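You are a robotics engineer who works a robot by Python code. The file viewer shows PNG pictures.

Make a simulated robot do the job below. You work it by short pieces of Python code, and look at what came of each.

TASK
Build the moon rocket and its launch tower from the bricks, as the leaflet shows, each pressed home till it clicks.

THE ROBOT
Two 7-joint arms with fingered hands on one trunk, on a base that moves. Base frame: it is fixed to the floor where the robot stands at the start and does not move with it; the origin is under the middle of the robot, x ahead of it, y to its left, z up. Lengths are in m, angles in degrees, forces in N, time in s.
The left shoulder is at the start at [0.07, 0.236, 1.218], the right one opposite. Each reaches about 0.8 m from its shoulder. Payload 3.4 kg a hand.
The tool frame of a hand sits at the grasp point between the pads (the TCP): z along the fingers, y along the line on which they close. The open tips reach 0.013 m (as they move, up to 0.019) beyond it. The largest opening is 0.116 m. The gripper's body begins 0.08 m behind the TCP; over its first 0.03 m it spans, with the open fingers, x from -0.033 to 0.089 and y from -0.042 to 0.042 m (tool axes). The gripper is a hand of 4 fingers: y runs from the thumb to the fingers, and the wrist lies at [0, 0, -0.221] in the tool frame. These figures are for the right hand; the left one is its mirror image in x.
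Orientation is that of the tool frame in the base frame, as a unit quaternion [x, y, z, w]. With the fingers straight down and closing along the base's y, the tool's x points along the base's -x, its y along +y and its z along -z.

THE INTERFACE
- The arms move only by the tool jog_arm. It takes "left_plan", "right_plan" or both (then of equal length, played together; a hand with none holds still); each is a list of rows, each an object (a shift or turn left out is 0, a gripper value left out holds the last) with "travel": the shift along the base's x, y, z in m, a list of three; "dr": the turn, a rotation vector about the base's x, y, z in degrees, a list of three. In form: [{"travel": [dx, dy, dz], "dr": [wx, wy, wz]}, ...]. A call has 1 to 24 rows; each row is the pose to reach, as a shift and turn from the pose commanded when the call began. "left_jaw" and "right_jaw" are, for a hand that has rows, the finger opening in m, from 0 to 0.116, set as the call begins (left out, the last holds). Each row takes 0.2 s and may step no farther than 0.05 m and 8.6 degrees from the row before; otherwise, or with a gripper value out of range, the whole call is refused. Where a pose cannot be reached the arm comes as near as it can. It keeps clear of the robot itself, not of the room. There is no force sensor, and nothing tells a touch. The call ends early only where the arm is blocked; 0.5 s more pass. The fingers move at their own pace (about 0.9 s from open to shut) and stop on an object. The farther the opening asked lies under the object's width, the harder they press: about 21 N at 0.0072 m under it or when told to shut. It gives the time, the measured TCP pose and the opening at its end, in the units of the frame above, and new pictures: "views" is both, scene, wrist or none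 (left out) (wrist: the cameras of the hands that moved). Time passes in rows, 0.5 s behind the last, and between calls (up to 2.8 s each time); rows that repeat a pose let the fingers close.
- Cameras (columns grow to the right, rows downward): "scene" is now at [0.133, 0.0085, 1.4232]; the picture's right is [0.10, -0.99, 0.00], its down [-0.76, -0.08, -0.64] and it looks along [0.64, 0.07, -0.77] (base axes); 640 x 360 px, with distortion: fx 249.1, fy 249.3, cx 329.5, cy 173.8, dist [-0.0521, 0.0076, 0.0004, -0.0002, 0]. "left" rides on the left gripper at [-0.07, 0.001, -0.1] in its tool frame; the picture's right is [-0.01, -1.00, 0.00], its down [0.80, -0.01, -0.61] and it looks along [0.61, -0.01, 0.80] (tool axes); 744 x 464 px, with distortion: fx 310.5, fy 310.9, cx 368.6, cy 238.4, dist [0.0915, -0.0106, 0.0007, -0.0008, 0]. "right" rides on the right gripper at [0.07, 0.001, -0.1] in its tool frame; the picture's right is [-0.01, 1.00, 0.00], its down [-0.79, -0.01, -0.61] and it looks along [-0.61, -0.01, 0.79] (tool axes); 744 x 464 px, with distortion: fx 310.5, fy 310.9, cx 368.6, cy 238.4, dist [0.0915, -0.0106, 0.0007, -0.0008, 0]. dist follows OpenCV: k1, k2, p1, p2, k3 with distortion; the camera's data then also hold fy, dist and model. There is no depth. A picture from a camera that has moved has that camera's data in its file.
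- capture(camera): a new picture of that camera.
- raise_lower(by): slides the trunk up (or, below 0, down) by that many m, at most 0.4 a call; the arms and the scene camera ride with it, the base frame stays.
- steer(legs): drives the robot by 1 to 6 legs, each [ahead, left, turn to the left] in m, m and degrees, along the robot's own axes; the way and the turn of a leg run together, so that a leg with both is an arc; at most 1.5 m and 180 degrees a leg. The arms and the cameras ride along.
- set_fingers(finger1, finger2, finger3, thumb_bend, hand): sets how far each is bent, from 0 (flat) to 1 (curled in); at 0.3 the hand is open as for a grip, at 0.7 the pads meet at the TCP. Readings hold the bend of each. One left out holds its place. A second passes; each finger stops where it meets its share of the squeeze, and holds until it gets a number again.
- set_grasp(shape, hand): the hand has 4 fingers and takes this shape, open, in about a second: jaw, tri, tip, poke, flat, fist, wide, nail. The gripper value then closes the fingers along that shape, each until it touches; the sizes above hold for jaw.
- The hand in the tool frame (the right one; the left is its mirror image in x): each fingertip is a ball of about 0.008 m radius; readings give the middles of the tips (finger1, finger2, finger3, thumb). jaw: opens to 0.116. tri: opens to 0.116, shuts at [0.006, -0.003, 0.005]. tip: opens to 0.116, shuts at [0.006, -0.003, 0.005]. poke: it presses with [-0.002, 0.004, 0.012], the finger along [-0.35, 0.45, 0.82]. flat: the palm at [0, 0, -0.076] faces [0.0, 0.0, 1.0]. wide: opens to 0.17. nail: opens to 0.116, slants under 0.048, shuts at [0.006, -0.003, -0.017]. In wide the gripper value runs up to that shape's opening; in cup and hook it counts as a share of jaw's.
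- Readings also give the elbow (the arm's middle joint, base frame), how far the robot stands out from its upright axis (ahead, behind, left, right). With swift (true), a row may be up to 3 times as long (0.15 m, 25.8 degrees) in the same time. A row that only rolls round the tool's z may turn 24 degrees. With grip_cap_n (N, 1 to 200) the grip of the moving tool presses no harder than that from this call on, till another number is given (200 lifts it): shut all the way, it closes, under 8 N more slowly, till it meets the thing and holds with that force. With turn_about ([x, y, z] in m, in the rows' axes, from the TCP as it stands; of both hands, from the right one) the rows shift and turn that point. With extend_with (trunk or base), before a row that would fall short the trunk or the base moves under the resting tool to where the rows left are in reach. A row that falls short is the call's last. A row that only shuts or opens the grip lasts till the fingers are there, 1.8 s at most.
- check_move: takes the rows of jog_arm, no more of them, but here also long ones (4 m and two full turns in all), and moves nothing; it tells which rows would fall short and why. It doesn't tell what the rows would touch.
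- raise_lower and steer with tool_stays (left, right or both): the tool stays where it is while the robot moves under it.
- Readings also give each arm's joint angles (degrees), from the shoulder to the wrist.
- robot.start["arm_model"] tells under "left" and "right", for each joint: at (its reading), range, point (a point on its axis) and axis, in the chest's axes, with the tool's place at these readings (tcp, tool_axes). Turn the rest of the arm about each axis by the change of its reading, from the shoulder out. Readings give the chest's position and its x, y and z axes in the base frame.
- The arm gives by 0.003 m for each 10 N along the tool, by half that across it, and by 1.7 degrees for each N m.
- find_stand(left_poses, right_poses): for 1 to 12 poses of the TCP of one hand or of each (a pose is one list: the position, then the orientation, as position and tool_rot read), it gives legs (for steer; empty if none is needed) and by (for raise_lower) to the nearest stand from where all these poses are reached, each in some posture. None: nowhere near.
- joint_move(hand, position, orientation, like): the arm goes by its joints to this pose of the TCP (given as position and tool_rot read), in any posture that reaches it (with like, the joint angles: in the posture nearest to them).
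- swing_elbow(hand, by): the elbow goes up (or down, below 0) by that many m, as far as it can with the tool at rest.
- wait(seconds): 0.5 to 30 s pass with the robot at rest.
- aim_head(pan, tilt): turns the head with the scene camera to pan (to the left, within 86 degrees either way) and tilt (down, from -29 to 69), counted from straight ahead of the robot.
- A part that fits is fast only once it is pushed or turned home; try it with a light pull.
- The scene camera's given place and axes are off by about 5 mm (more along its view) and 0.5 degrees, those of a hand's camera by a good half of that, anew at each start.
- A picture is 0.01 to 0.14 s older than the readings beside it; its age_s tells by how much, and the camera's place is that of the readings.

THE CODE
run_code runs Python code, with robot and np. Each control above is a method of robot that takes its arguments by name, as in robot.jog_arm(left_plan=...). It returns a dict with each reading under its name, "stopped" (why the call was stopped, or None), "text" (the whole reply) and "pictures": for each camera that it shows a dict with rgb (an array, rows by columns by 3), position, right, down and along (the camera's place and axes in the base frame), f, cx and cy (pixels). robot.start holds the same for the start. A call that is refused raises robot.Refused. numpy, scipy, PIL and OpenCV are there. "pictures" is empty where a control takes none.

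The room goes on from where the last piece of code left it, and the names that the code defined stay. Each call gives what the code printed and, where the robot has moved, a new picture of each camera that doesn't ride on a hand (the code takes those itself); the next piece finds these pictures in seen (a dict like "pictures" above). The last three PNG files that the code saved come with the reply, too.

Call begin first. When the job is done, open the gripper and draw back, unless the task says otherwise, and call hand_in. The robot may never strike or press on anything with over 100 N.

Request:
begin()

```text
The code runs in /workdir/runs/start0.
time_s: 0.0
left_position: [0.3648, 0.1901, 1.1029]
left_tool_rot: [0.0, 1.0, 0.001, -0.001]
left_grip_width: 0.116
left_shape: jaw
left_bend: [0.3, 0.3, 0.3, 0.3]
left_fingertips: [[-0.0193, 0.0656, 0.0057], [0.0191, 0.0655, 0.0052], [0.0187, -0.0662, 0.0052], [-0.0186, -0.0666, 0.005]]
left_joint angles: [80.2, 55.0, -57.9, 126.3, -80.0, 112.6, -18.3]
left_elbow: [0.2455, 0.4448, 1.2027]
right_position: [0.4505, -0.1474, 1.0945]
right_tool_rot: [0.0, 1.0, 0.0, 0.0]
right_grip_width: 0.1162
right_shape: jaw
right_bend: [0.3, 0.3, 0.3, 0.3]
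right_fingertips: [[0.0193, 0.0662, 0.0054], [-0.0196, 0.0659, 0.0056], [-0.0191, -0.066, 0.0047], [0.0194, -0.0659, 0.0052]]
right_joint angles: [79.4, 37.4, -59.5, 104.2, -92.8, 115.2, 153.9]
right_elbow: [0.3014, -0.3847, 1.1906]
trunk travel left (down, up): [-0.725, 0.215]
robot x, y, heading: [0.0028, -0.0028, 0.1]
stands out: [0.498, 0.263, 0.517, 0.456]
chest position: [0.0029, -0.0003, 1.2183]
chest axes: [[1.0, 0.0, -0.0027], [0.0, 1.0, -0.0003], [0.0027, 0.0003, 1.0]]
head pan, tilt: [5.9, 49.8]
at 0 s; pictures: scene
```

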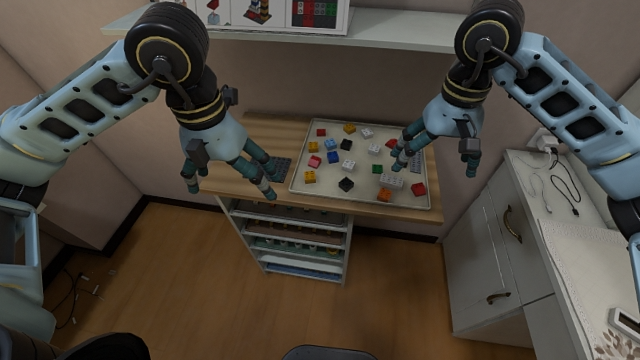

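```python
from PIL import Image
import cv2, json
print(robot.start.keys())
print(robot.start['arm_model'])
def save(p,name,s=1):
    im=Image.fromarray(np.asarray(p['rgb'] if isinstance(p,dict) else p).astype(np.uint8))
    if s!=1: im=im.resize((int(im.width*s),int(im.height*s)),Image.LANCZOS)
    im.save(name)
r=robot.capture(camera='left'); print(r.keys()); print({k:v for k,v in r['pictures']['left'].items() if k!='rgb'})
save(r['pictures']['left'],'l.png')
r=robot.capture(camera='right'); save(r['pictures']['right'],'r.png')
r=robot.aim_head(pan=10,tilt=10); save(r['pictures']['scene'],'s.png',2)
```

```text
dict_keys(['stopped', 'text', 'time_s', 'left_position', 'left_tool_rot', 'left_grip_width', 'left_shape', 'left_bend', 'left_fingertips', 'left_joint angles', 'left_elbow', 'right_position', 'right_tool_rot', 'right_grip_width', 'right_shape', 'right_bend', 'right_fingertips', 'right_joint angles', 'right_elbow', 'trunk travel left (down, up)', 'robot x, y, heading', 'stands out', 'chest position', 'chest axes', 'head pan, tilt', 'pictures', 'arm_model'])
{'left': {'at': [80.23, 55.04, -57.87, 126.26, -79.98, 112.62, -18.34], 'range': [[-66.0, 170.0], [-23.0, 147.0], [-147.0, 147.0], [2.0, 144.0], [-164.0, 164.0], [-115.0, 115.0], [-172.0, 172.0]], 'point': [[0.0667, 0.1689, 0.0003], [0.0667, 0.2358, 0.0003], [0.113, 0.303, -0.0075], [0.2434, 0.446, -0.0141], [0.2976, 0.3716, 0.0281], [0.3573, 0.1908, 0.1077], [0.3576, 0.1908, 0.0527]], 'axis': [[0.0, -1.0, -0.0003], [0.167, -0.0002, 0.986], [-0.5649, -0.8196, 0.0955], [0.2882, -0.3045, -0.9079], [-0.2892, 0.8761, -0.3857], [0.9491, 0.3151, 0.004], [-0.0041, -0.0002, 1.0]], 'slides': [False, False, False, False, False, False, False], 'tcp': [0.3582, 0.1909, -0.1137], 'tool_axes': [[-1.0, -0.0004, -0.0041], [-0.0004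, 1.0, 0.0002], [0.0041, 0.0002, -1.0]]}, 'right': {'at': [79.39, 37.39, -59.49, 104.22, -92.82, 115.19, 153.91], 'range': [[-66.0, 170.0], [-23.0, 147.0], [-147.0, 147.0], [2.0, 144.0], [-164.0, 164.0], [-115.0, 115.0], [-172.0, 172.0]], 'point': [[0.0667, -0.1695, 0.0002], [0.0667, -0.2364, 0.0002], [0.1308, -0.2862, -0.0116], [0.2978, -0.3829, -0.0277], [0.3622, -0.316, 0.0127], [0.444, -0.1483, 0.101], [0.4442, -0.1483, 0.046]], 'axis': [[0.0, -1.0, -0.0003], [-0.1815, 0.0002, -0.9834], [0.7813, -0.6073, -0.1443], [-0.1469, -0.4036, 0.9031], [0.3961, 0.8126, 0.4276], [-0.8981, 0.4398, -0.0039], [0.0045, 0.0003, -1.0]], 'slides': [False, False, False, False, False, False, False], 'tcp': [0.445, -0.1482, -0.1205], 'tool_axes': [[-1.0, 0.0, -0.0045], [0.0, 1.0, 0.0003], [0.0045, 0.0003, -1.0]]}}
dict_keys(['stopped', 'text', 'taken', 'pictures'])
{'position': array([0.4337, 0.1917, 1.2005]), 'right': array([ 8.9e-03, -1.0e+00,  7.0e-04]), 'down': array([-0.7934, -0.0066,  0.6087]), 'along': array([-0.6087, -0.0059, -0.7934]), 'f': 310.5, 'cx': 368.6, 'cy': 238.4, 'fy': 310.9, 'dist': array([ 0.0915, -0.0106,  0.0007, -0.0008,  0.    ]), 'model': 'radial', 'age_s': 0.051}
at 1 s; pictures: scene, l.png, r.png, s.png
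```

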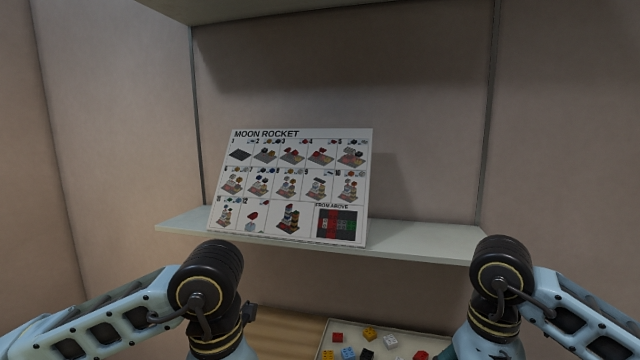

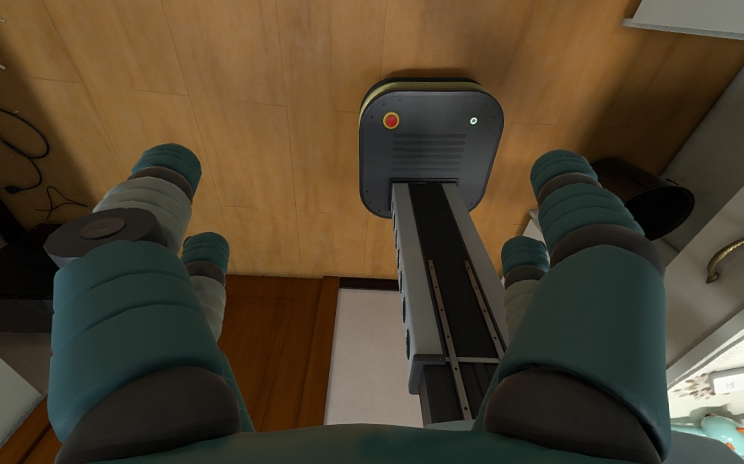

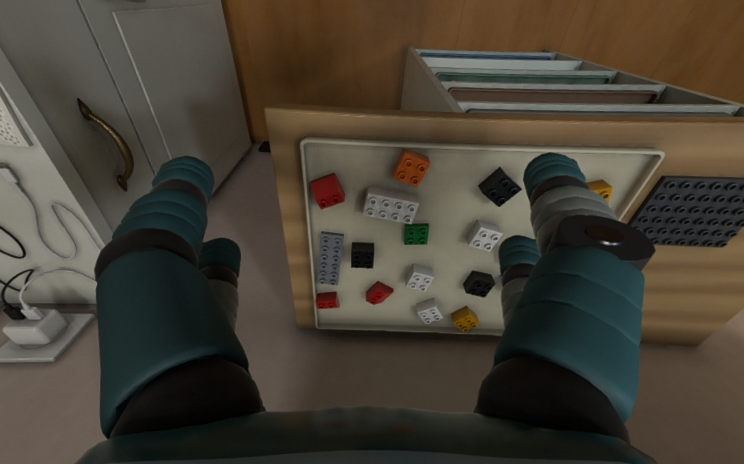

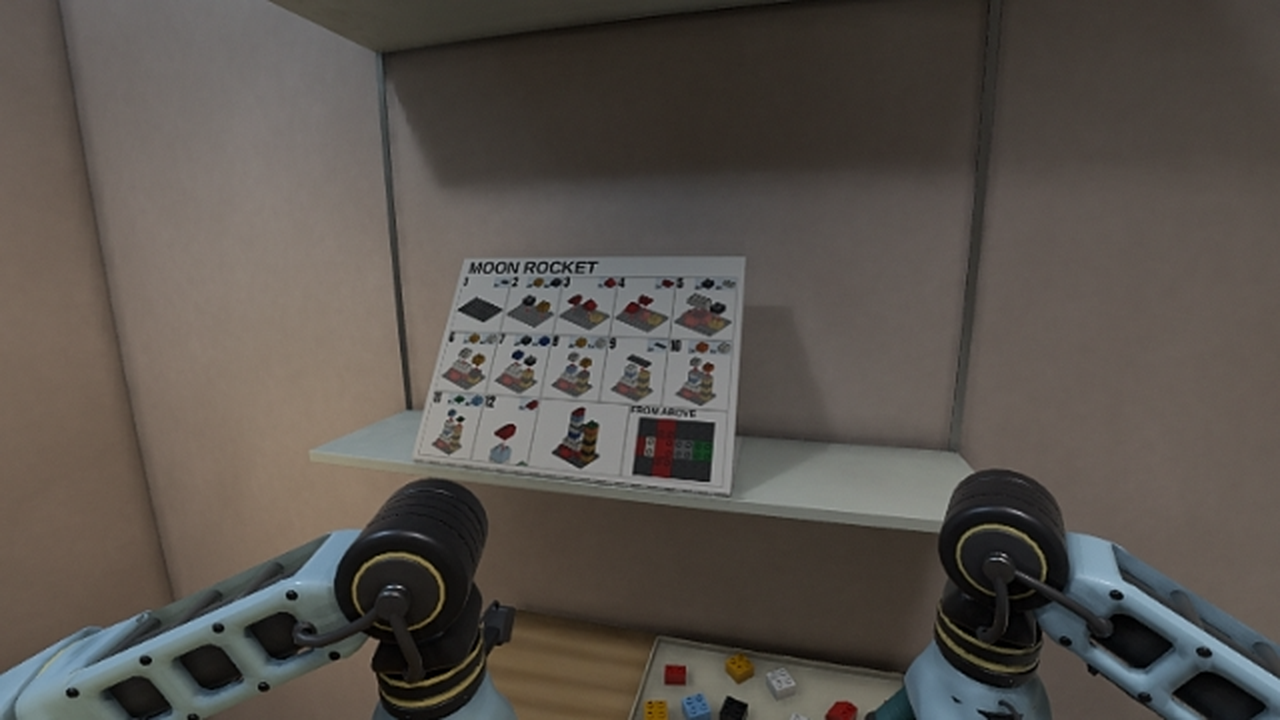

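```python
from scipy.spatial.transform import Rotation as Rot
import pickle, time
def Kof(p): return np.array([[p['f'],0,p['cx']],[0,p.get('fy',p['f']),p['cy']],[0,0,1.]])
def Rof(p):
    R=np.array([p['right'],p['down'],p['along']],float)
    u,s,vt=np.linalg.svd(R); return u@vt
def ray(p,uv):
    uv=np.array(uv,float).reshape(-1,1,2)
    n=cv2.undistortPointsIter(uv,Kof(p),np.array(p['dist'],float),None,None,(cv2.TERM_CRITERIA_COUNT|cv2.TERM_CRITERIA_EPS,50,1e-9)).reshape(-1,2)
    d=np.c_[n,np.ones(len(n))]@Rof(p)
    return d/np.linalg.norm(d,axis=1,keepdims=True)
def onz(p,uv,z):
    d=ray(p,uv); c=np.array(p['position'],float)
    o=c+d*((z-c[2])/d[:,2:3])
    return o[0] if np.ndim(uv)==1 else o
def proj(p,X):
    X=np.array(X,float); one=X.ndim==1
    Xc=(X.reshape(-1,3)-np.array(p['position']))@Rof(p).T
    uv,_=cv2.projectPoints(Xc,np.zeros(3),np.zeros(3),Kof(p),np.array(p['dist'],float))
    uv=uv.reshape(-1,2); return uv[0] if one else uv
def tri(obs):
    A=np.zeros((3,3));b=np.zeros(3)
    for p,uv in obs:
        d=ray(p,uv)[0];M=np.eye(3)-np.outer(d,d);A+=M;b+=M@np.array(p['position'])
    X=np.linalg.solve(A,b)
    return X,[float(np.linalg.norm(proj(p,X)-uv)) for p,uv in obs]
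np.set_printoptions(precision=4,suppress=True,linewidth=160)
s0=robot.start['pictures']['scene']
s1=r['pictures']['scene']
r0=robot.capture(camera='right')['pictures']['right']
print({k:v for k,v in s1.items() if k!='rgb'})
for a,b in [((430,209),(301,140)),((289,191),(663,153)),((346,183),(499,184)),((442,224),(265,108))]:
    print(tri([(s0,a),(r0,b)]))
r=robot.raise_lower(by=0.15); print(r['text'])
s2=robot.capture(camera='scene')['pictures']['scene']; save(s2,'s.png',2)
```

```text
{'position': array([0.1491, 0.017 , 1.4867]), 'right': array([ 0.1722, -0.9851, -0.0002]), 'down': array([-0.1746, -0.0303, -0.9842]), 'along': array([ 0.9695,  0.1695, -0.1772]), 'f': 249.1, 'cx': 329.5, 'cy': 173.8, 'fy': 249.3, 'dist': array([-0.0521,  0.0076,  0.0004, -0.0002,  0.    ]), 'model': 'radial', 'age_s': 0.022}
(array([ 0.4947, -0.2142,  0.8818]), [0.593424719117512, 1.5124036579373528])
(array([0.5242, 0.1607, 0.8661]), [0.5749296843566875, 1.524015712681914])
(array([0.5561, 0.0037, 0.8744]), [2.3649844281204055, 5.749809131311884])
(array([ 0.4734, -0.253 ,  0.8488]), [0.7916216092234185, 2.0305798299862547])
time_s: 4.0
left_position: [0.3649, 0.1913, 1.2517]
left_tool_rot: [0.0, 1.0, 0.001, -0.002]
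left_grip_width: 0.116
left_shape: jaw
left_bend: [0.3, 0.3, 0.3, 0.3]
left_fingertips: [[-0.0193, 0.0656, 0.0057], [0.0191, 0.0655, 0.0052], [0.0187, -0.0662, 0.0052], [-0.0186, -0.0666, 0.005]]
left_joint angles: [80.0, 55.0, -57.7, 126.3, -80.0, 112.7, -18.2]
left_elbow: [0.2453, 0.4471, 1.3539]
right_position: [0.452, -0.1485, 1.2447]
right_tool_rot: [0.0, 1.0, 0.0, 0.0]
right_grip_width: 0.1162
right_shape: jaw
right_bend: [0.3, 0.3, 0.3, 0.3]
right_fingertips: [[0.0193, 0.0662, 0.0054], [-0.0196, 0.0659, 0.0056], [-0.0191, -0.066, 0.0047], [0.0194, -0.0659, 0.0052]]
right_joint angles: [79.2, 37.4, -59.4, 104.3, -92.9, 115.3, 154.0]
right_elbow: [0.2994, -0.3815, 1.3382]
trunk travel left (down, up): [-0.875, 0.065]
robot x, y, heading: [0.0028, -0.0028, 0.1]
stands out: [0.499, 0.263, 0.517, 0.456]
chest position: [0.0037, 0.0004, 1.3697]
chest axes: [[1.0, 0.0, -0.003], [0.0, 1.0, -0.0003], [0.003, 0.0003, 1.0]]
head pan, tilt: [9.9, 10.0]
at 4 s; pictures: scene, s.png
```

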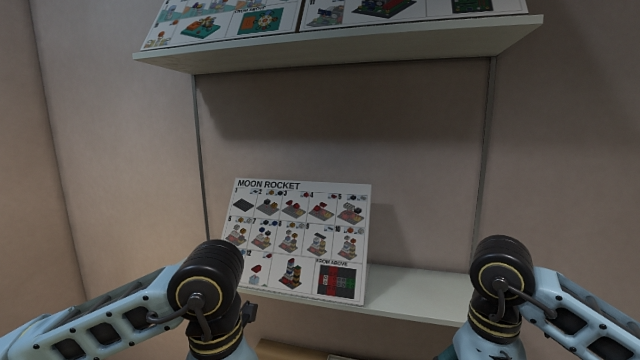

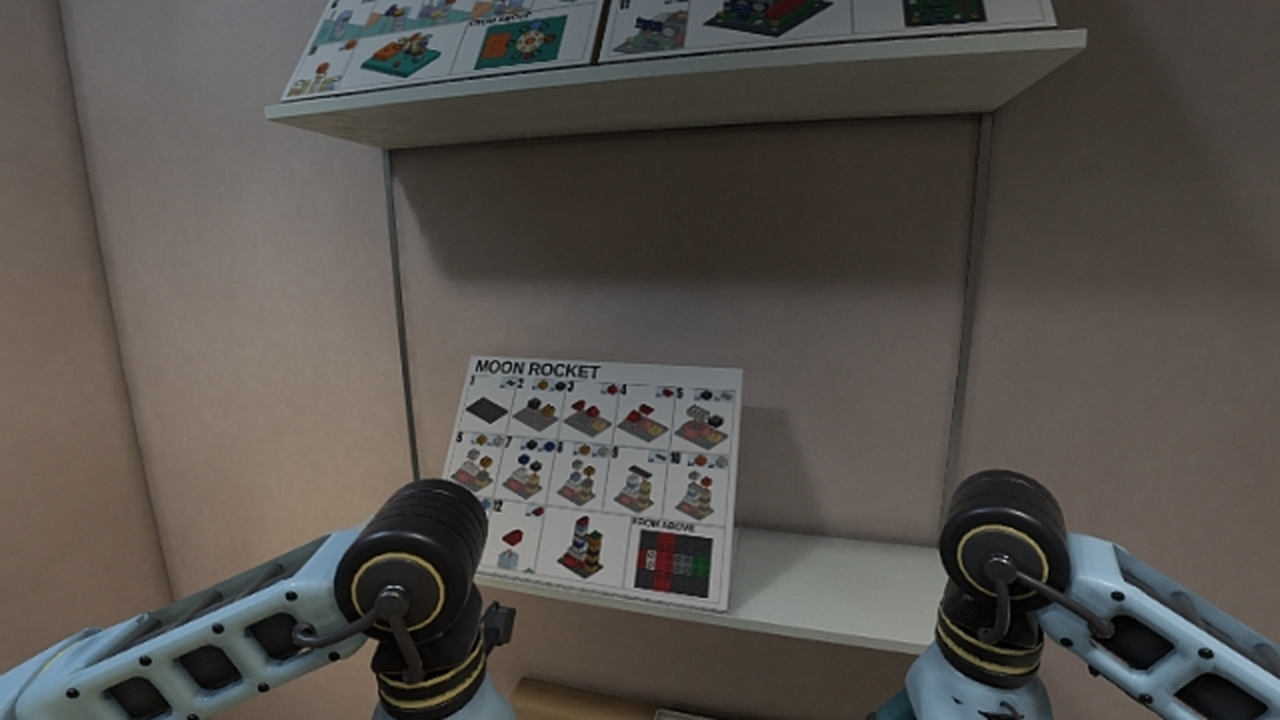

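```python
h=lambda *a: tuple((x+0.5)/2-0.5 for x in a)
for n,a,b in [('TL',(465,257),(471,356)),('TR',(745,257),(742,369)),('BR',(731,494),(727,611)),('shelf back L',(410,410),(417,500)),('upper back L',(382,51),(388,150))]:
    print(n,tri([(s1,h(*a)),(s2,h(*b))]))
```

```text
TL (array([0.834 , 0.4302, 1.49  ]), [0.015235045178384895, 0.014732412903058231])
TR (array([0.8188, 0.0204, 1.4888]), [0.04458348954363912, 0.042960968453697936])
BR (array([0.6723, 0.0273, 1.2278]), [0.02082973751034802, 0.019744682151104347])
shelf back L (array([0.8032, 0.5249, 1.2577]), [0.4637812874494139, 0.44901035638666437])
upper back L (array([0.8844, 0.5855, 1.8101]), [0.05534999310139541, 0.05344767854452755])
at 4 s; pictures: none, as the robot has not moved
```

```python
S={}
def upd(r):
    for k,v in r.items():
        if k not in('pictures','text'): S[k]=v
    if r.get('stopped'): print('STOPPED:',r['stopped'])
    return r
upd(robot.wait(seconds=0.5))
def meas(hand): return np.array(S[hand+'_position'],float),Rot.from_quat(S[hand+'_tool_rot'])
CMD={h_:meas(h_) for h_ in('left','right')}
def resync(hand=None):
    for h_ in ([hand] if hand else ['left','right']): CMD[h_]=meas(h_)
def mkrows(hand,wps,step=0.04,astep=7.5):
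    p0,R0=CMD[hand]; rows=[]; pp,RR=p0,R0
    for w in wps:
        p,R=w[0],w[1]; st=w[2] if len(w)>2 else step
        p=pp if p is None else np.array(p,float); R=RR if R is None else R
        rv=(R*RR.inv()).as_rotvec()
        n=max(1,int(np.ceil(np.linalg.norm(p-pp)/st-1e-6)),int(np.ceil(np.degrees(np.linalg.norm(rv))/astep-1e-6)))
        for i in range(1,n+1):
            rows.append((pp+(p-pp)*i/n,Rot.from_rotvec(rv*i/n)*RR))
        pp,RR=p,R
    return rows
def rel(hand,rows):
    p0,R0=CMD[hand]
    return [{'travel':[float(x) for x in p-p0],'dr':[float(x) for x in (R*R0.inv()).as_rotvec(degrees=True)]} for p,R in rows]
def path(hand,wps,jaw=None,step=0.04,astep=7.5,hold=0,quiet=False,**kw):
    rows=mkrows(hand,wps,step,astep); rows+= [rows[-1]]*hold
    while rows:
        ch,rows=rows[:20],rows[20:]
        a={hand+'_plan':rel(hand,ch)}
        if jaw is not None: a[hand+'_jaw']=float(jaw); jaw=None
        r=upd(robot.jog_arm(**a,**kw))
        CMD[hand]=ch[-1]
        if r.get('stopped'):
            print(r['text']); resync(hand); break
    p,R=meas(hand); e=p-CMD[hand][0]; er=(R*CMD[hand][1].inv()).as_rotvec(degrees=True)
    if not quiet: print(hand,'at',p,'err mm',np.round(e*1000,1),'deg',np.round(er,2),'w',S[hand+'_grip_width'],'t',S['time_s'])
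    return r
def move(hand,p=None,R=None,**kw): return path(hand,[(p,R)],**kw)
def check(hand,wps):
    rows=[]
    pp,RR=CMD[hand]
    for w in wps:
        pp=pp if w[0] is None else np.array(w[0],float); RR=RR if w[1] is None else w[1]; rows.append((pp,RR))
    r=robot.check_move(**{hand+'_plan':rel(hand,rows)}); print(r['text']); return r
def cap(c): return robot.capture(camera=c)['pictures'][c]
DOWN=Rot.from_quat([0,1,0,0])
def Rz(a): return Rot.from_euler('z',a,degrees=True)
def Ry(a): return Rot.from_euler('y',a,degrees=True)
def Rx(a): return Rot.from_euler('x',a,degrees=True)
Rl=Ry(-95)*DOWN
check('left',[((0.45,0.225,1.35),Ry(-45)*DOWN),((0.55,0.225,1.42),Rl),((0.66,0.225,1.41),Rl)])
```

```text
left hand would fall short: row 2, 3 (row 2: joint 5 at its end (1 is at the shoulder); short by 0.02 m and 8.0 degrees; another posture of the arm reaches the last pose; with extend_with the robot looks for a place from which the rows are in reach)
left fingertips at the last pose, as now bent (base frame): [[0.662, 0.291, 1.43], [0.665, 0.291, 1.392], [0.665, 0.159, 1.392], [0.661, 0.159, 1.43]]
at 5 s; pictures: scene
```

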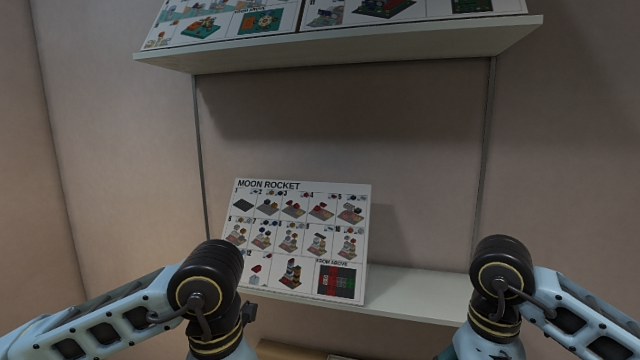

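```python
check('left',[((0.5,0.225,1.33),Ry(-30)*DOWN),((0.62,0.225,1.41),Ry(-60)*DOWN),((0.65,0.225,1.41),Ry(-80)*DOWN),((0.66,0.225,1.41),Rl)])
check('left',[((0.5,0.3,1.33),Ry(-30)*DOWN),((0.62,0.3,1.41),Ry(-60)*DOWN),((0.65,0.3,1.41),Ry(-80)*DOWN),((0.66,0.3,1.41),Rl)])
```

```text
left hand would fall short: row 4 (row 4: joint 5 at its end (1 is at the shoulder); short by 0.006 m and 9.0 degrees; another posture of the arm reaches the last pose; with extend_with the robot looks for a place from which the rows are in reach)
left fingertips at the last pose, as now bent (base frame): [[0.662, 0.291, 1.43], [0.665, 0.291, 1.392], [0.665, 0.159, 1.392], [0.661, 0.159, 1.43]]
left hand would fall short: row 4 (row 4: joint 5 at its end (1 is at the shoulder); short by 0.004 m and 7.0 degrees; another posture of the arm reaches the last pose; with extend_with the robot looks for a place from which the rows are in reach)
left fingertips at the last pose, as now bent (base frame): [[0.662, 0.366, 1.43], [0.665, 0.366, 1.392], [0.665, 0.234, 1.392], [0.661, 0.234, 1.43]]
at 5 s; pictures: scene
```

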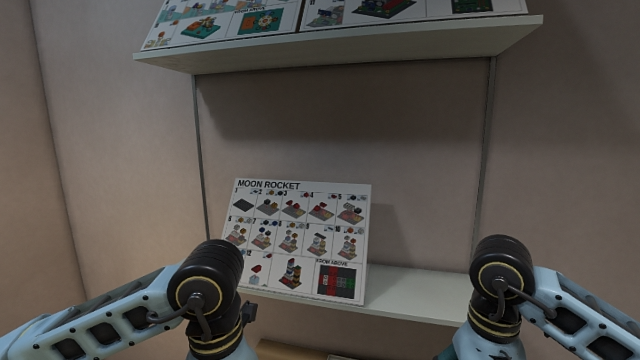

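```python
Rl=Ry(-80)*DOWN
path('left',[((0.48,0.225,1.35),Ry(-30)*DOWN),((0.58,0.225,1.39),Ry(-60)*DOWN),((0.63,0.225,1.39),Rl)])
upd(robot.set_grasp(shape='wide',hand='left'))
p=cap('left'); save(p,'l.png',2); print(p['position'],p['along'])
```

```text
left at [0.6292 0.2276 1.3904] err mm [-0.8  2.6  0.4] deg [-0.07  0.14  0.09] w 0.116 t 8.3
[0.5422 0.2252 1.4754] [ 0.6769 -0.0039 -0.736 ]
at 9 s; pictures: scene, l.png
```

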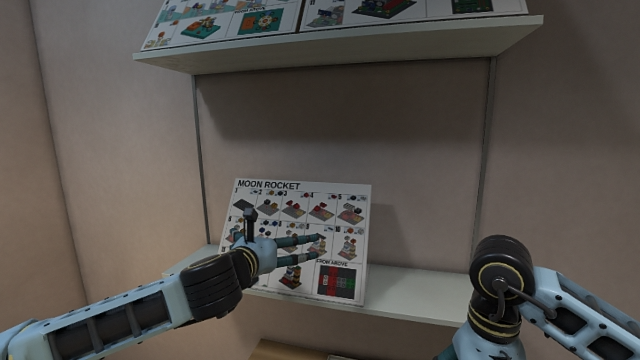

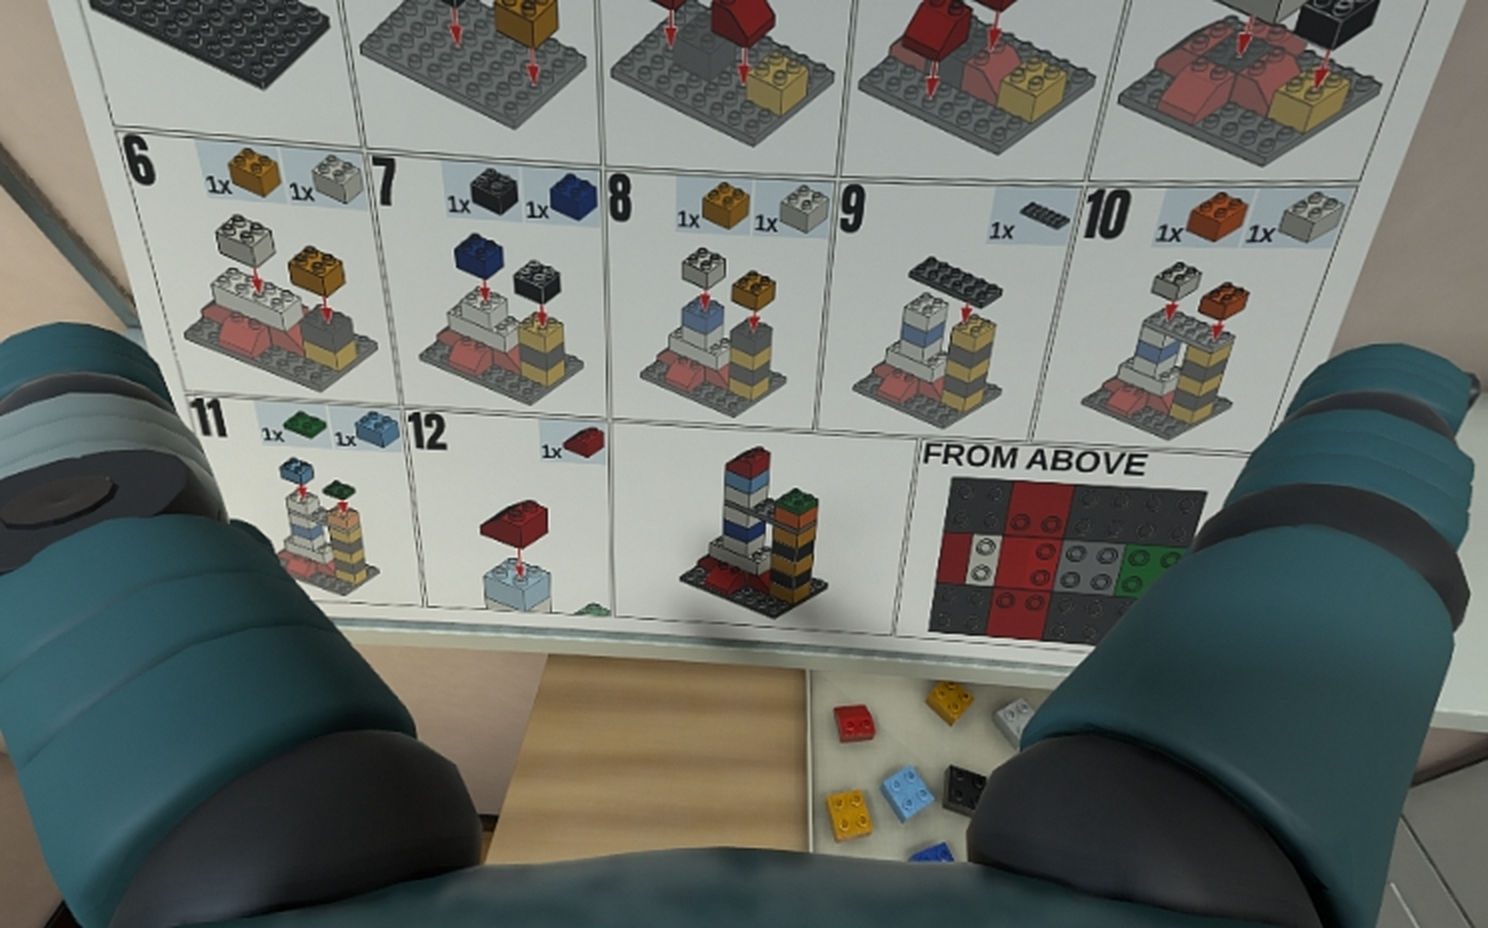

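```python
LP=[p]
for i,y in enumerate([0.32,0.14]):
    move('left',(0.735,y,1.485),Rl)
    q=cap('left'); LP.append(q); save(q,f'l{i}.png',2)
```

```text
left at [0.7347 0.3228 1.4835] err mm [-0.3  2.8 -1.5] deg [-0.01 -0.02 -0.16] w 0.17 t 10.7
left at [0.7352 0.142  1.4841] err mm [ 0.2  2.  -0.9] deg [-0.01 -0.1  -0.16] w 0.17 t 12.5
at 13 s; pictures: scene, l0.png, l1.png
```

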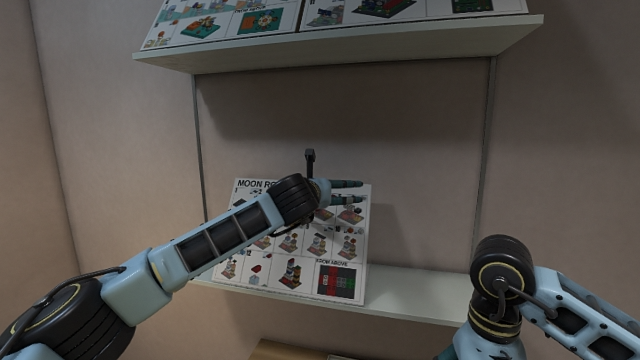

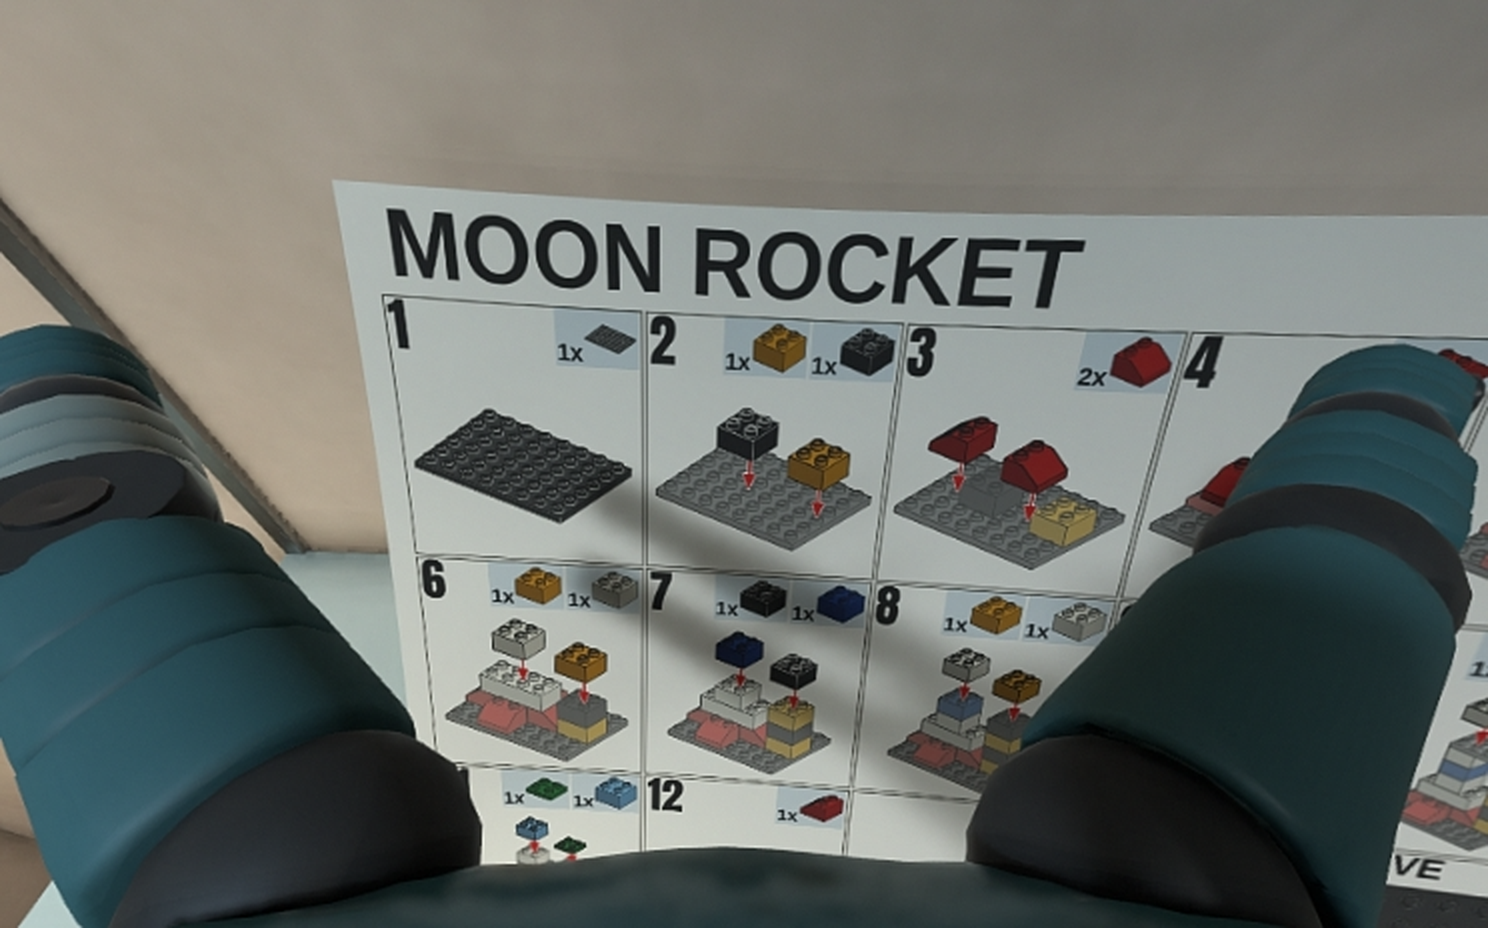

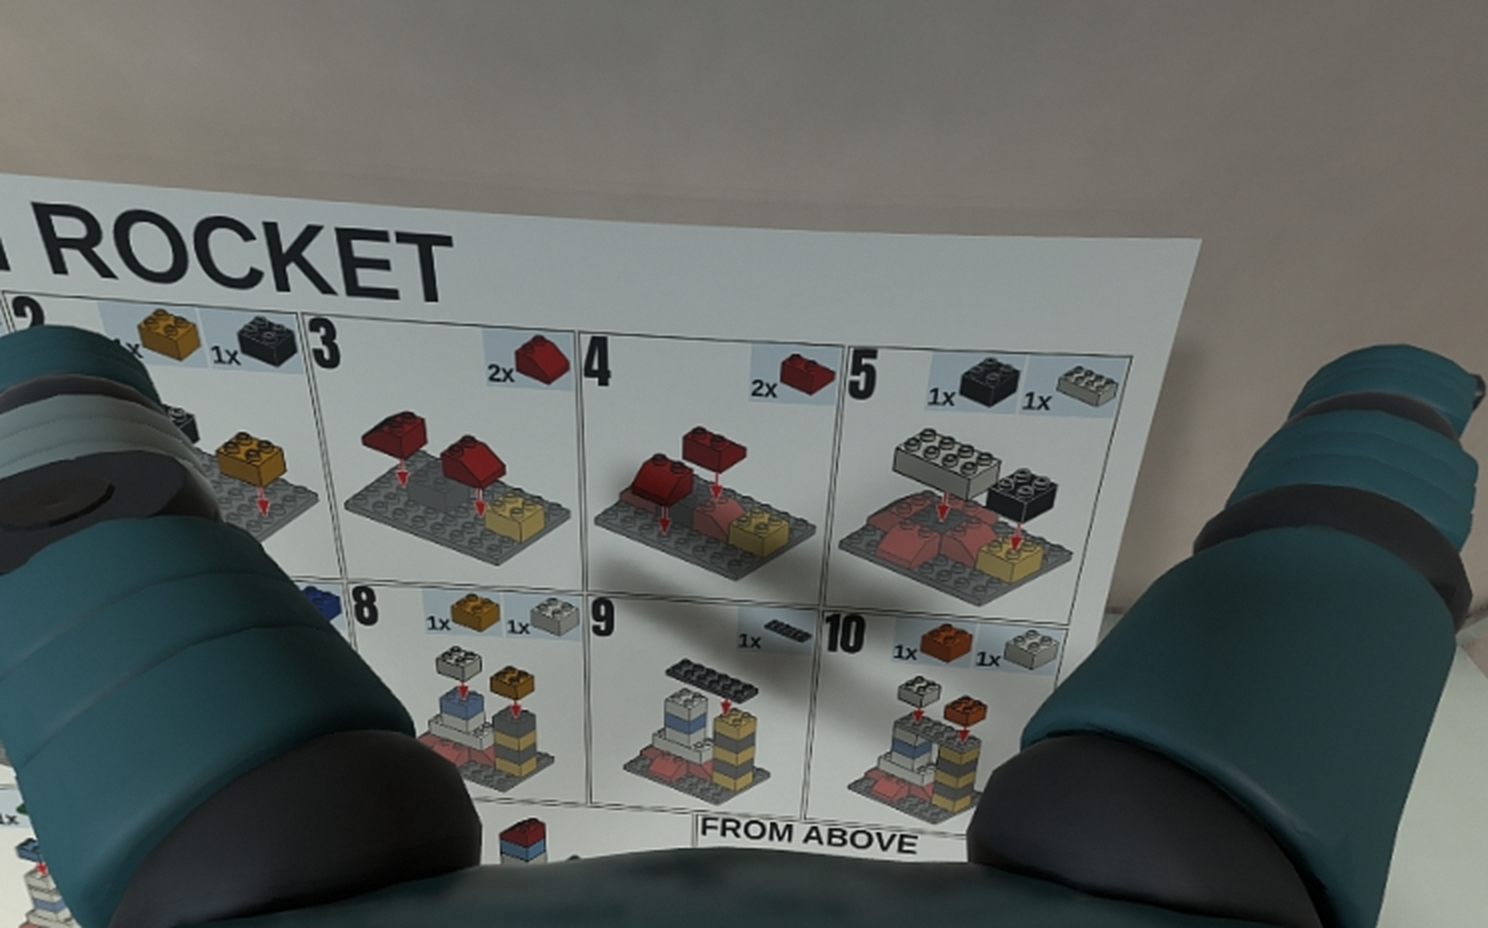

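```python
for i,(x,y,z) in enumerate([(0.675,0.12,1.365),(0.675,0.31,1.365)]):
    move('left',(x,y,z),Rl)
    q=cap('left'); LP.append(q); save(q['rgb'][20:380,120:640],f'l{i}.png',3)
```

```text
left at [0.6743 0.1212 1.3654] err mm [-0.7  1.2  0.4] deg [-0.01 -0.1  -0.16] w 0.17 t 14.3
left at [0.6723 0.3107 1.3658] err mm [-2.7  0.7  0.8] deg [-0.01 -0.1  -0.16] w 0.17 t 16.1
at 16 s; pictures: scene, l0.png, l1.png
```

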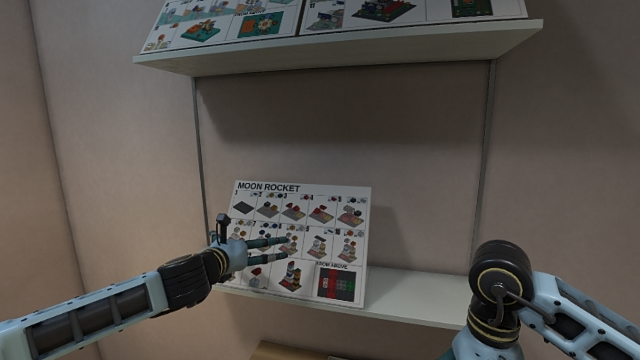

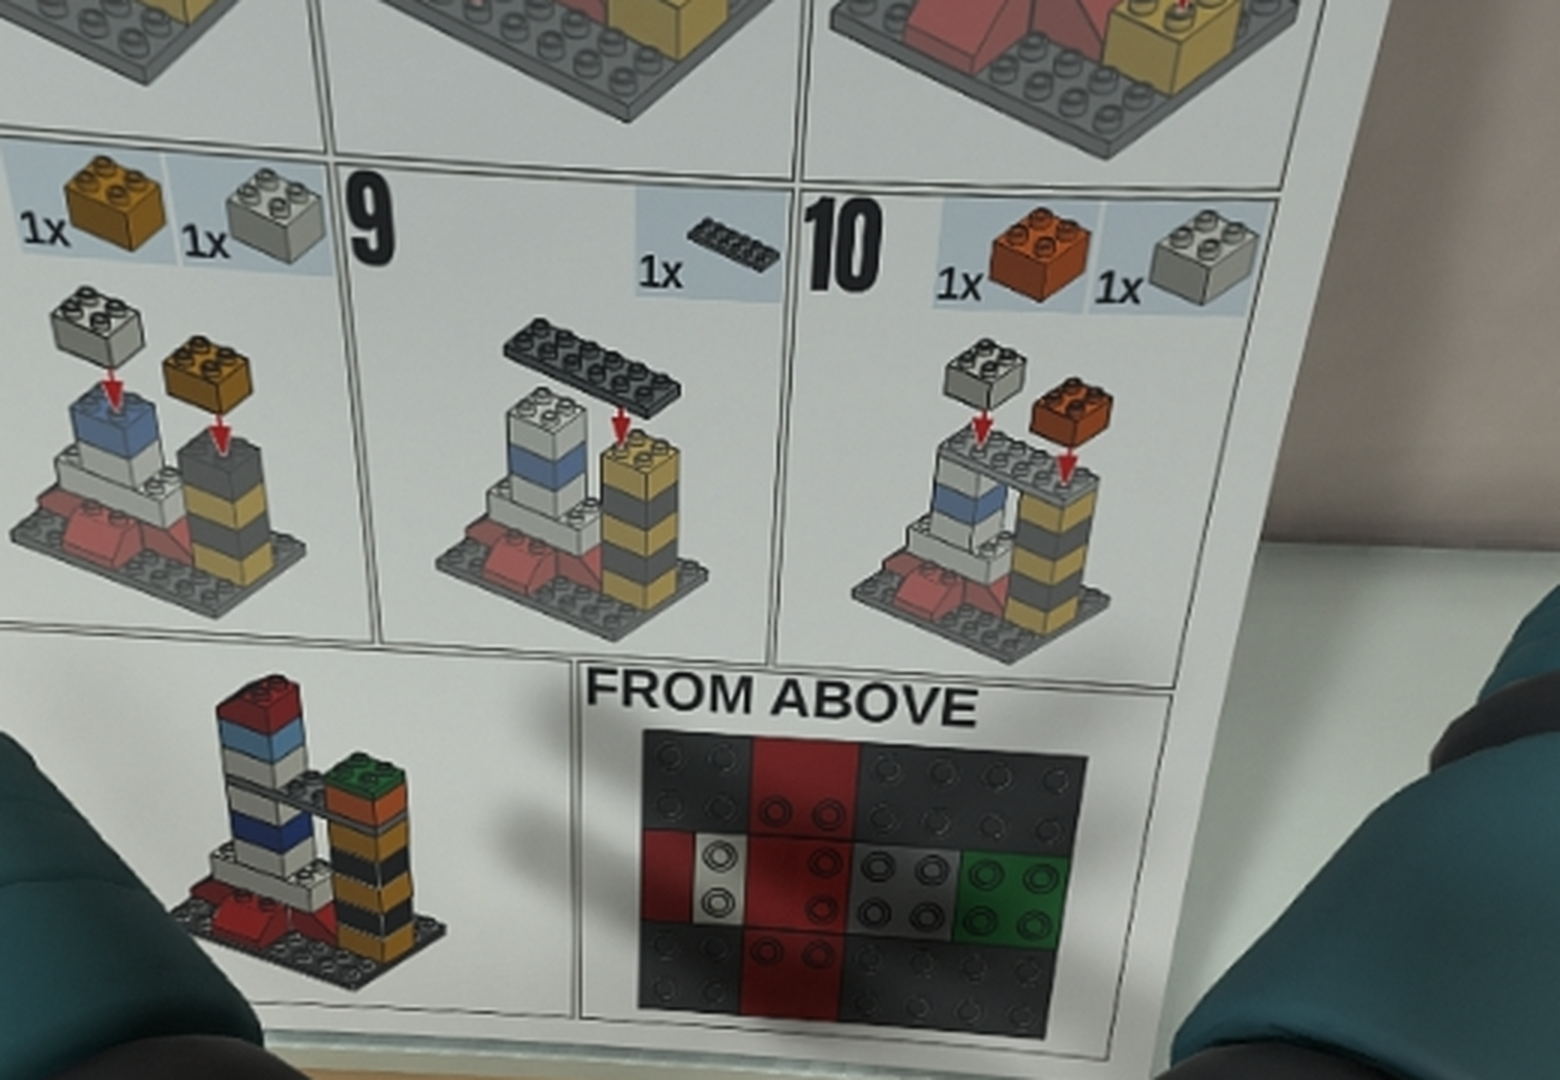

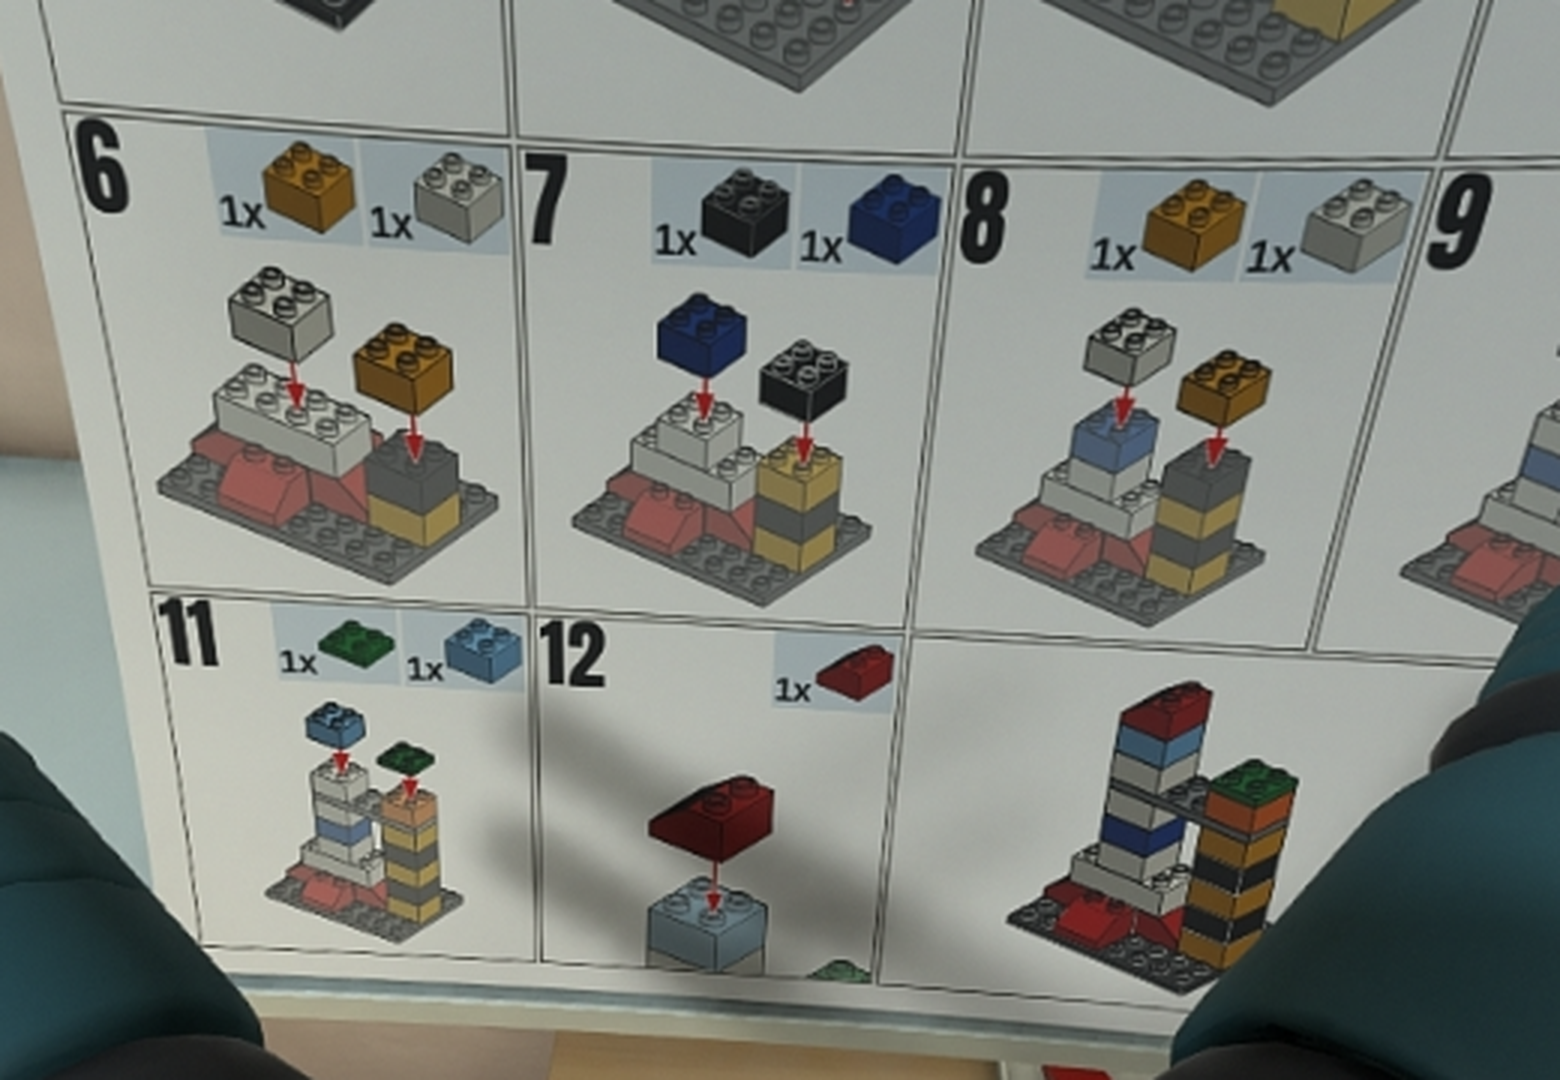

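```python
path('left',[((0.58,0.28,1.39),Ry(-60)*DOWN),((0.48,0.28,1.35),Ry(-30)*DOWN),((0.40,0.32,1.27),DOWN)])
upd(robot.set_grasp(shape='jaw',hand='left'))
upd(robot.raise_lower(by=-0.15)); resync()
move('right',(0.42,-0.30,1.12))
r=upd(robot.aim_head(pan=0,tilt=50)); print(r['text'])
sc=r['pictures']['scene']; save(sc['rgb'][60:260,150:450],'s.png',5)
```

```text
left at [0.3988 0.3199 1.2715] err mm [-1.2 -0.1  1.5] deg [-0.34 -0.11 -0.23] w 0.17 t 19.3
right at [ 0.4138 -0.3004  1.1201] err mm [-6.2 -0.4  0.1] deg [0. 0. 0.] w 0.1162 t 24.8
time_s: 26.2
left_position: [0.3983, 0.3177, 1.1226]
left_tool_rot: [0.001, 1.0, -0.002, 0.001]
left_grip_width: 0.1157
left_shape: jaw
left_bend: [0.3, 0.3, 0.3, 0.29]
left_fingertips: [[-0.0182, 0.0663, 0.0053], [0.0184, 0.0653, 0.0056], [0.0188, -0.0664, 0.005], [-0.0193, -0.0666, 0.0058]]
left_joint angles: [108.2, 75.7, -88.5, 116.1, -77.1, 104.7, -47.9]
left_elbow: [0.1598, 0.4939, 1.2575]
right_position: [0.4136, -0.3004, 1.1201]
right_tool_rot: [0.0, 1.0, 0.0, 0.0]
right_grip_width: 0.1162
right_shape: jaw
right_bend: [0.3, 0.3, 0.3, 0.3]
right_fingertips: [[0.0193, 0.0662, 0.0054], [-0.0196, 0.0659, 0.0056], [-0.0191, -0.066, 0.0047], [0.0194, -0.0659, 0.0052]]
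right_joint angles: [90.2, 69.6, -69.5, 113.4, -81.4, 108.9, 135.2]
right_elbow: [0.1891, -0.4825, 1.2396]
trunk travel left (down, up): [-0.736, 0.204]
robot x, y, heading: [0.0028, -0.0028, 0.1]
stands out: [0.494, 0.263, 0.559, 0.553]
chest position: [0.003, 0.0004, 1.2294]
chest axes: [[1.0, 0.0, -0.0022], [0.0, 1.0, -0.0001], [0.0022, 0.0001, 1.0]]
head pan, tilt: [0.1, 49.9]
at 26 s; pictures: scene, s.png
```

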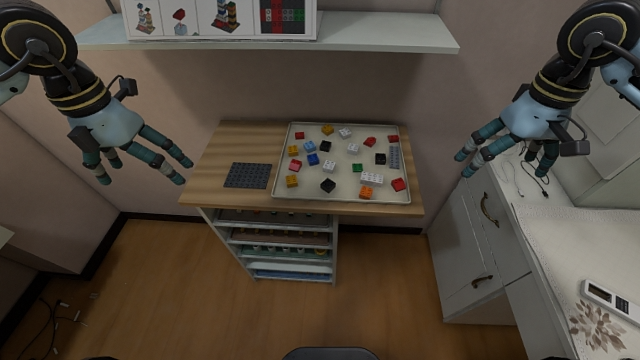

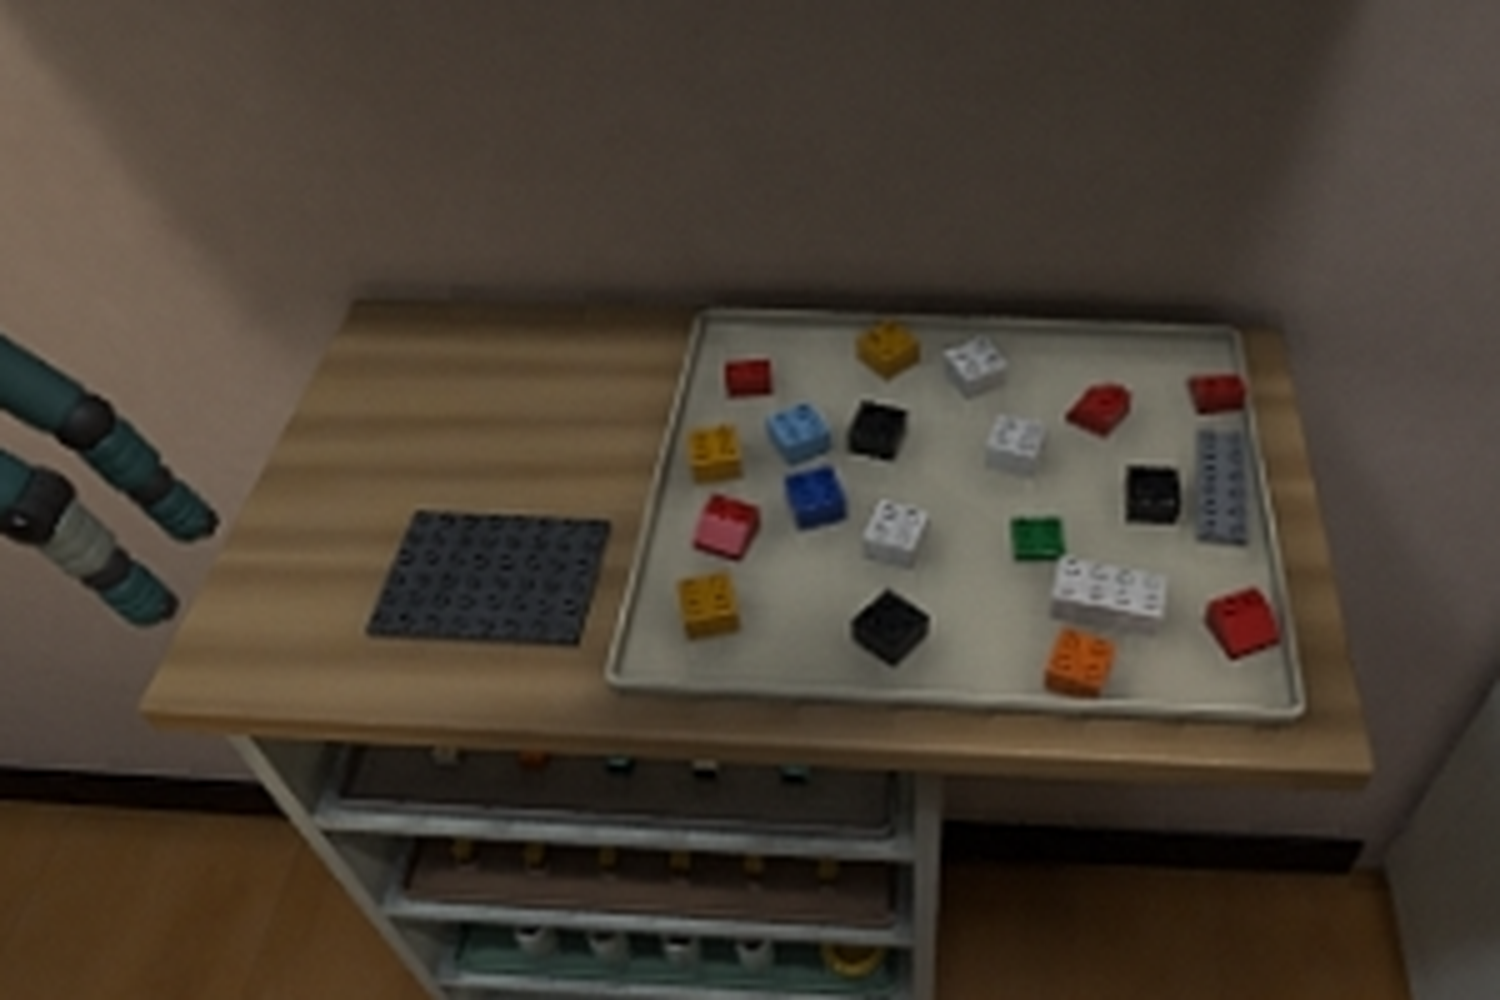

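```python
resync()
move('right',(0.45,-0.10,1.06),DOWN)
ims=[]
for sh in ['jaw','tri','tip','nail']:
    upd(robot.set_grasp(shape=sh,hand='right'))
    for w in [0.06,0.032]:
        move('right',jaw=w,quiet=True,hold=2)
        print(sh,w,S['right_grip_width'],S['right_bend'],S['right_fingertips'],S['right_position'])
    ims.append(cap('right')['rgb'])
save(np.vstack([np.hstack(ims[:2]),np.hstack(ims[2:])]),'a.png')
```

```text
right at [ 0.4518 -0.0999  1.0605] err mm [1.8 0.1 0.5] deg [-0.11  0.    0.  ] w 0.1162 t 28.2
jaw 0.06 0.0594 [0.5, 0.5, 0.5, 0.49] [[0.0194, 0.0383, 0.0047], [-0.0192, 0.0387, 0.005], [-0.0194, -0.0379, 0.0058], [0.0194, -0.0377, 0.0035]] [0.4523, -0.0997, 1.06]
jaw 0.032 0.03 [0.59, 0.59, 0.59, 0.59] [[0.0188, 0.0233, 0.0049], [-0.0193, 0.0227, 0.0057], [-0.0192, -0.0233, 0.0046], [0.0195, -0.0243, 0.0049]] [0.4523, -0.0997, 1.06]
tri 0.06 0.0585 [0.5, 0.5, 0.5, 0.49] [[0.019, 0.0362, 0.0041], [-0.019, 0.0368, 0.0035], [-0.0184, -0.0363, 0.0042], [0.0201, -0.0382, 0.004]] [0.4523, -0.0997, 1.06]
tri 0.032 0.0308 [0.6, 0.6, 0.59, 0.59] [[0.0193, 0.0226, 0.0052], [-0.0199, 0.0229, 0.0049], [-0.0192, -0.0226, 0.0042], [0.0186, -0.0237, 0.0051]] [0.4523, -0.0997, 1.06]
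tip 0.06 0.0596 [0.49, 0.49, 0.49, 0.5] [[0.0189, 0.038, 0.0049], [-0.0194, 0.0382, 0.0055], [-0.0194, -0.0383, 0.005], [0.0189, -0.0376, 0.0053]] [0.4523, -0.0997, 1.06]
tip 0.032 0.0306 [0.59, 0.59, 0.59, 0.59] [[0.0189, 0.0233, 0.0052], [-0.0189, 0.0229, 0.004], [-0.0192, -0.0229, 0.0046], [0.0189, -0.0243, 0.0051]] [0.4523, -0.0997, 1.06]
nail 0.06 0.0601 [0.5, 0.5, 0.5, 0.48] [[0.0201, 0.0387, -0.0049], [-0.0178, 0.0381, -0.0058], [-0.0185, -0.038, -0.0061], [0.0184, -0.0376, -0.0058]] [0.4523, -0.0997, 1.06]
nail 0.032 0.0319 [0.63, 0.63, 0.63, 0.48] [[0.0197, 0.0243, -0.0186], [-0.0198, 0.0244, -0.0178], [-0.0185, -0.0241, -0.0179], [0.0193, -0.0244, -0.0182]] [0.4523, -0.0997, 1.06]
at 45 s; pictures: scene, a.png
```

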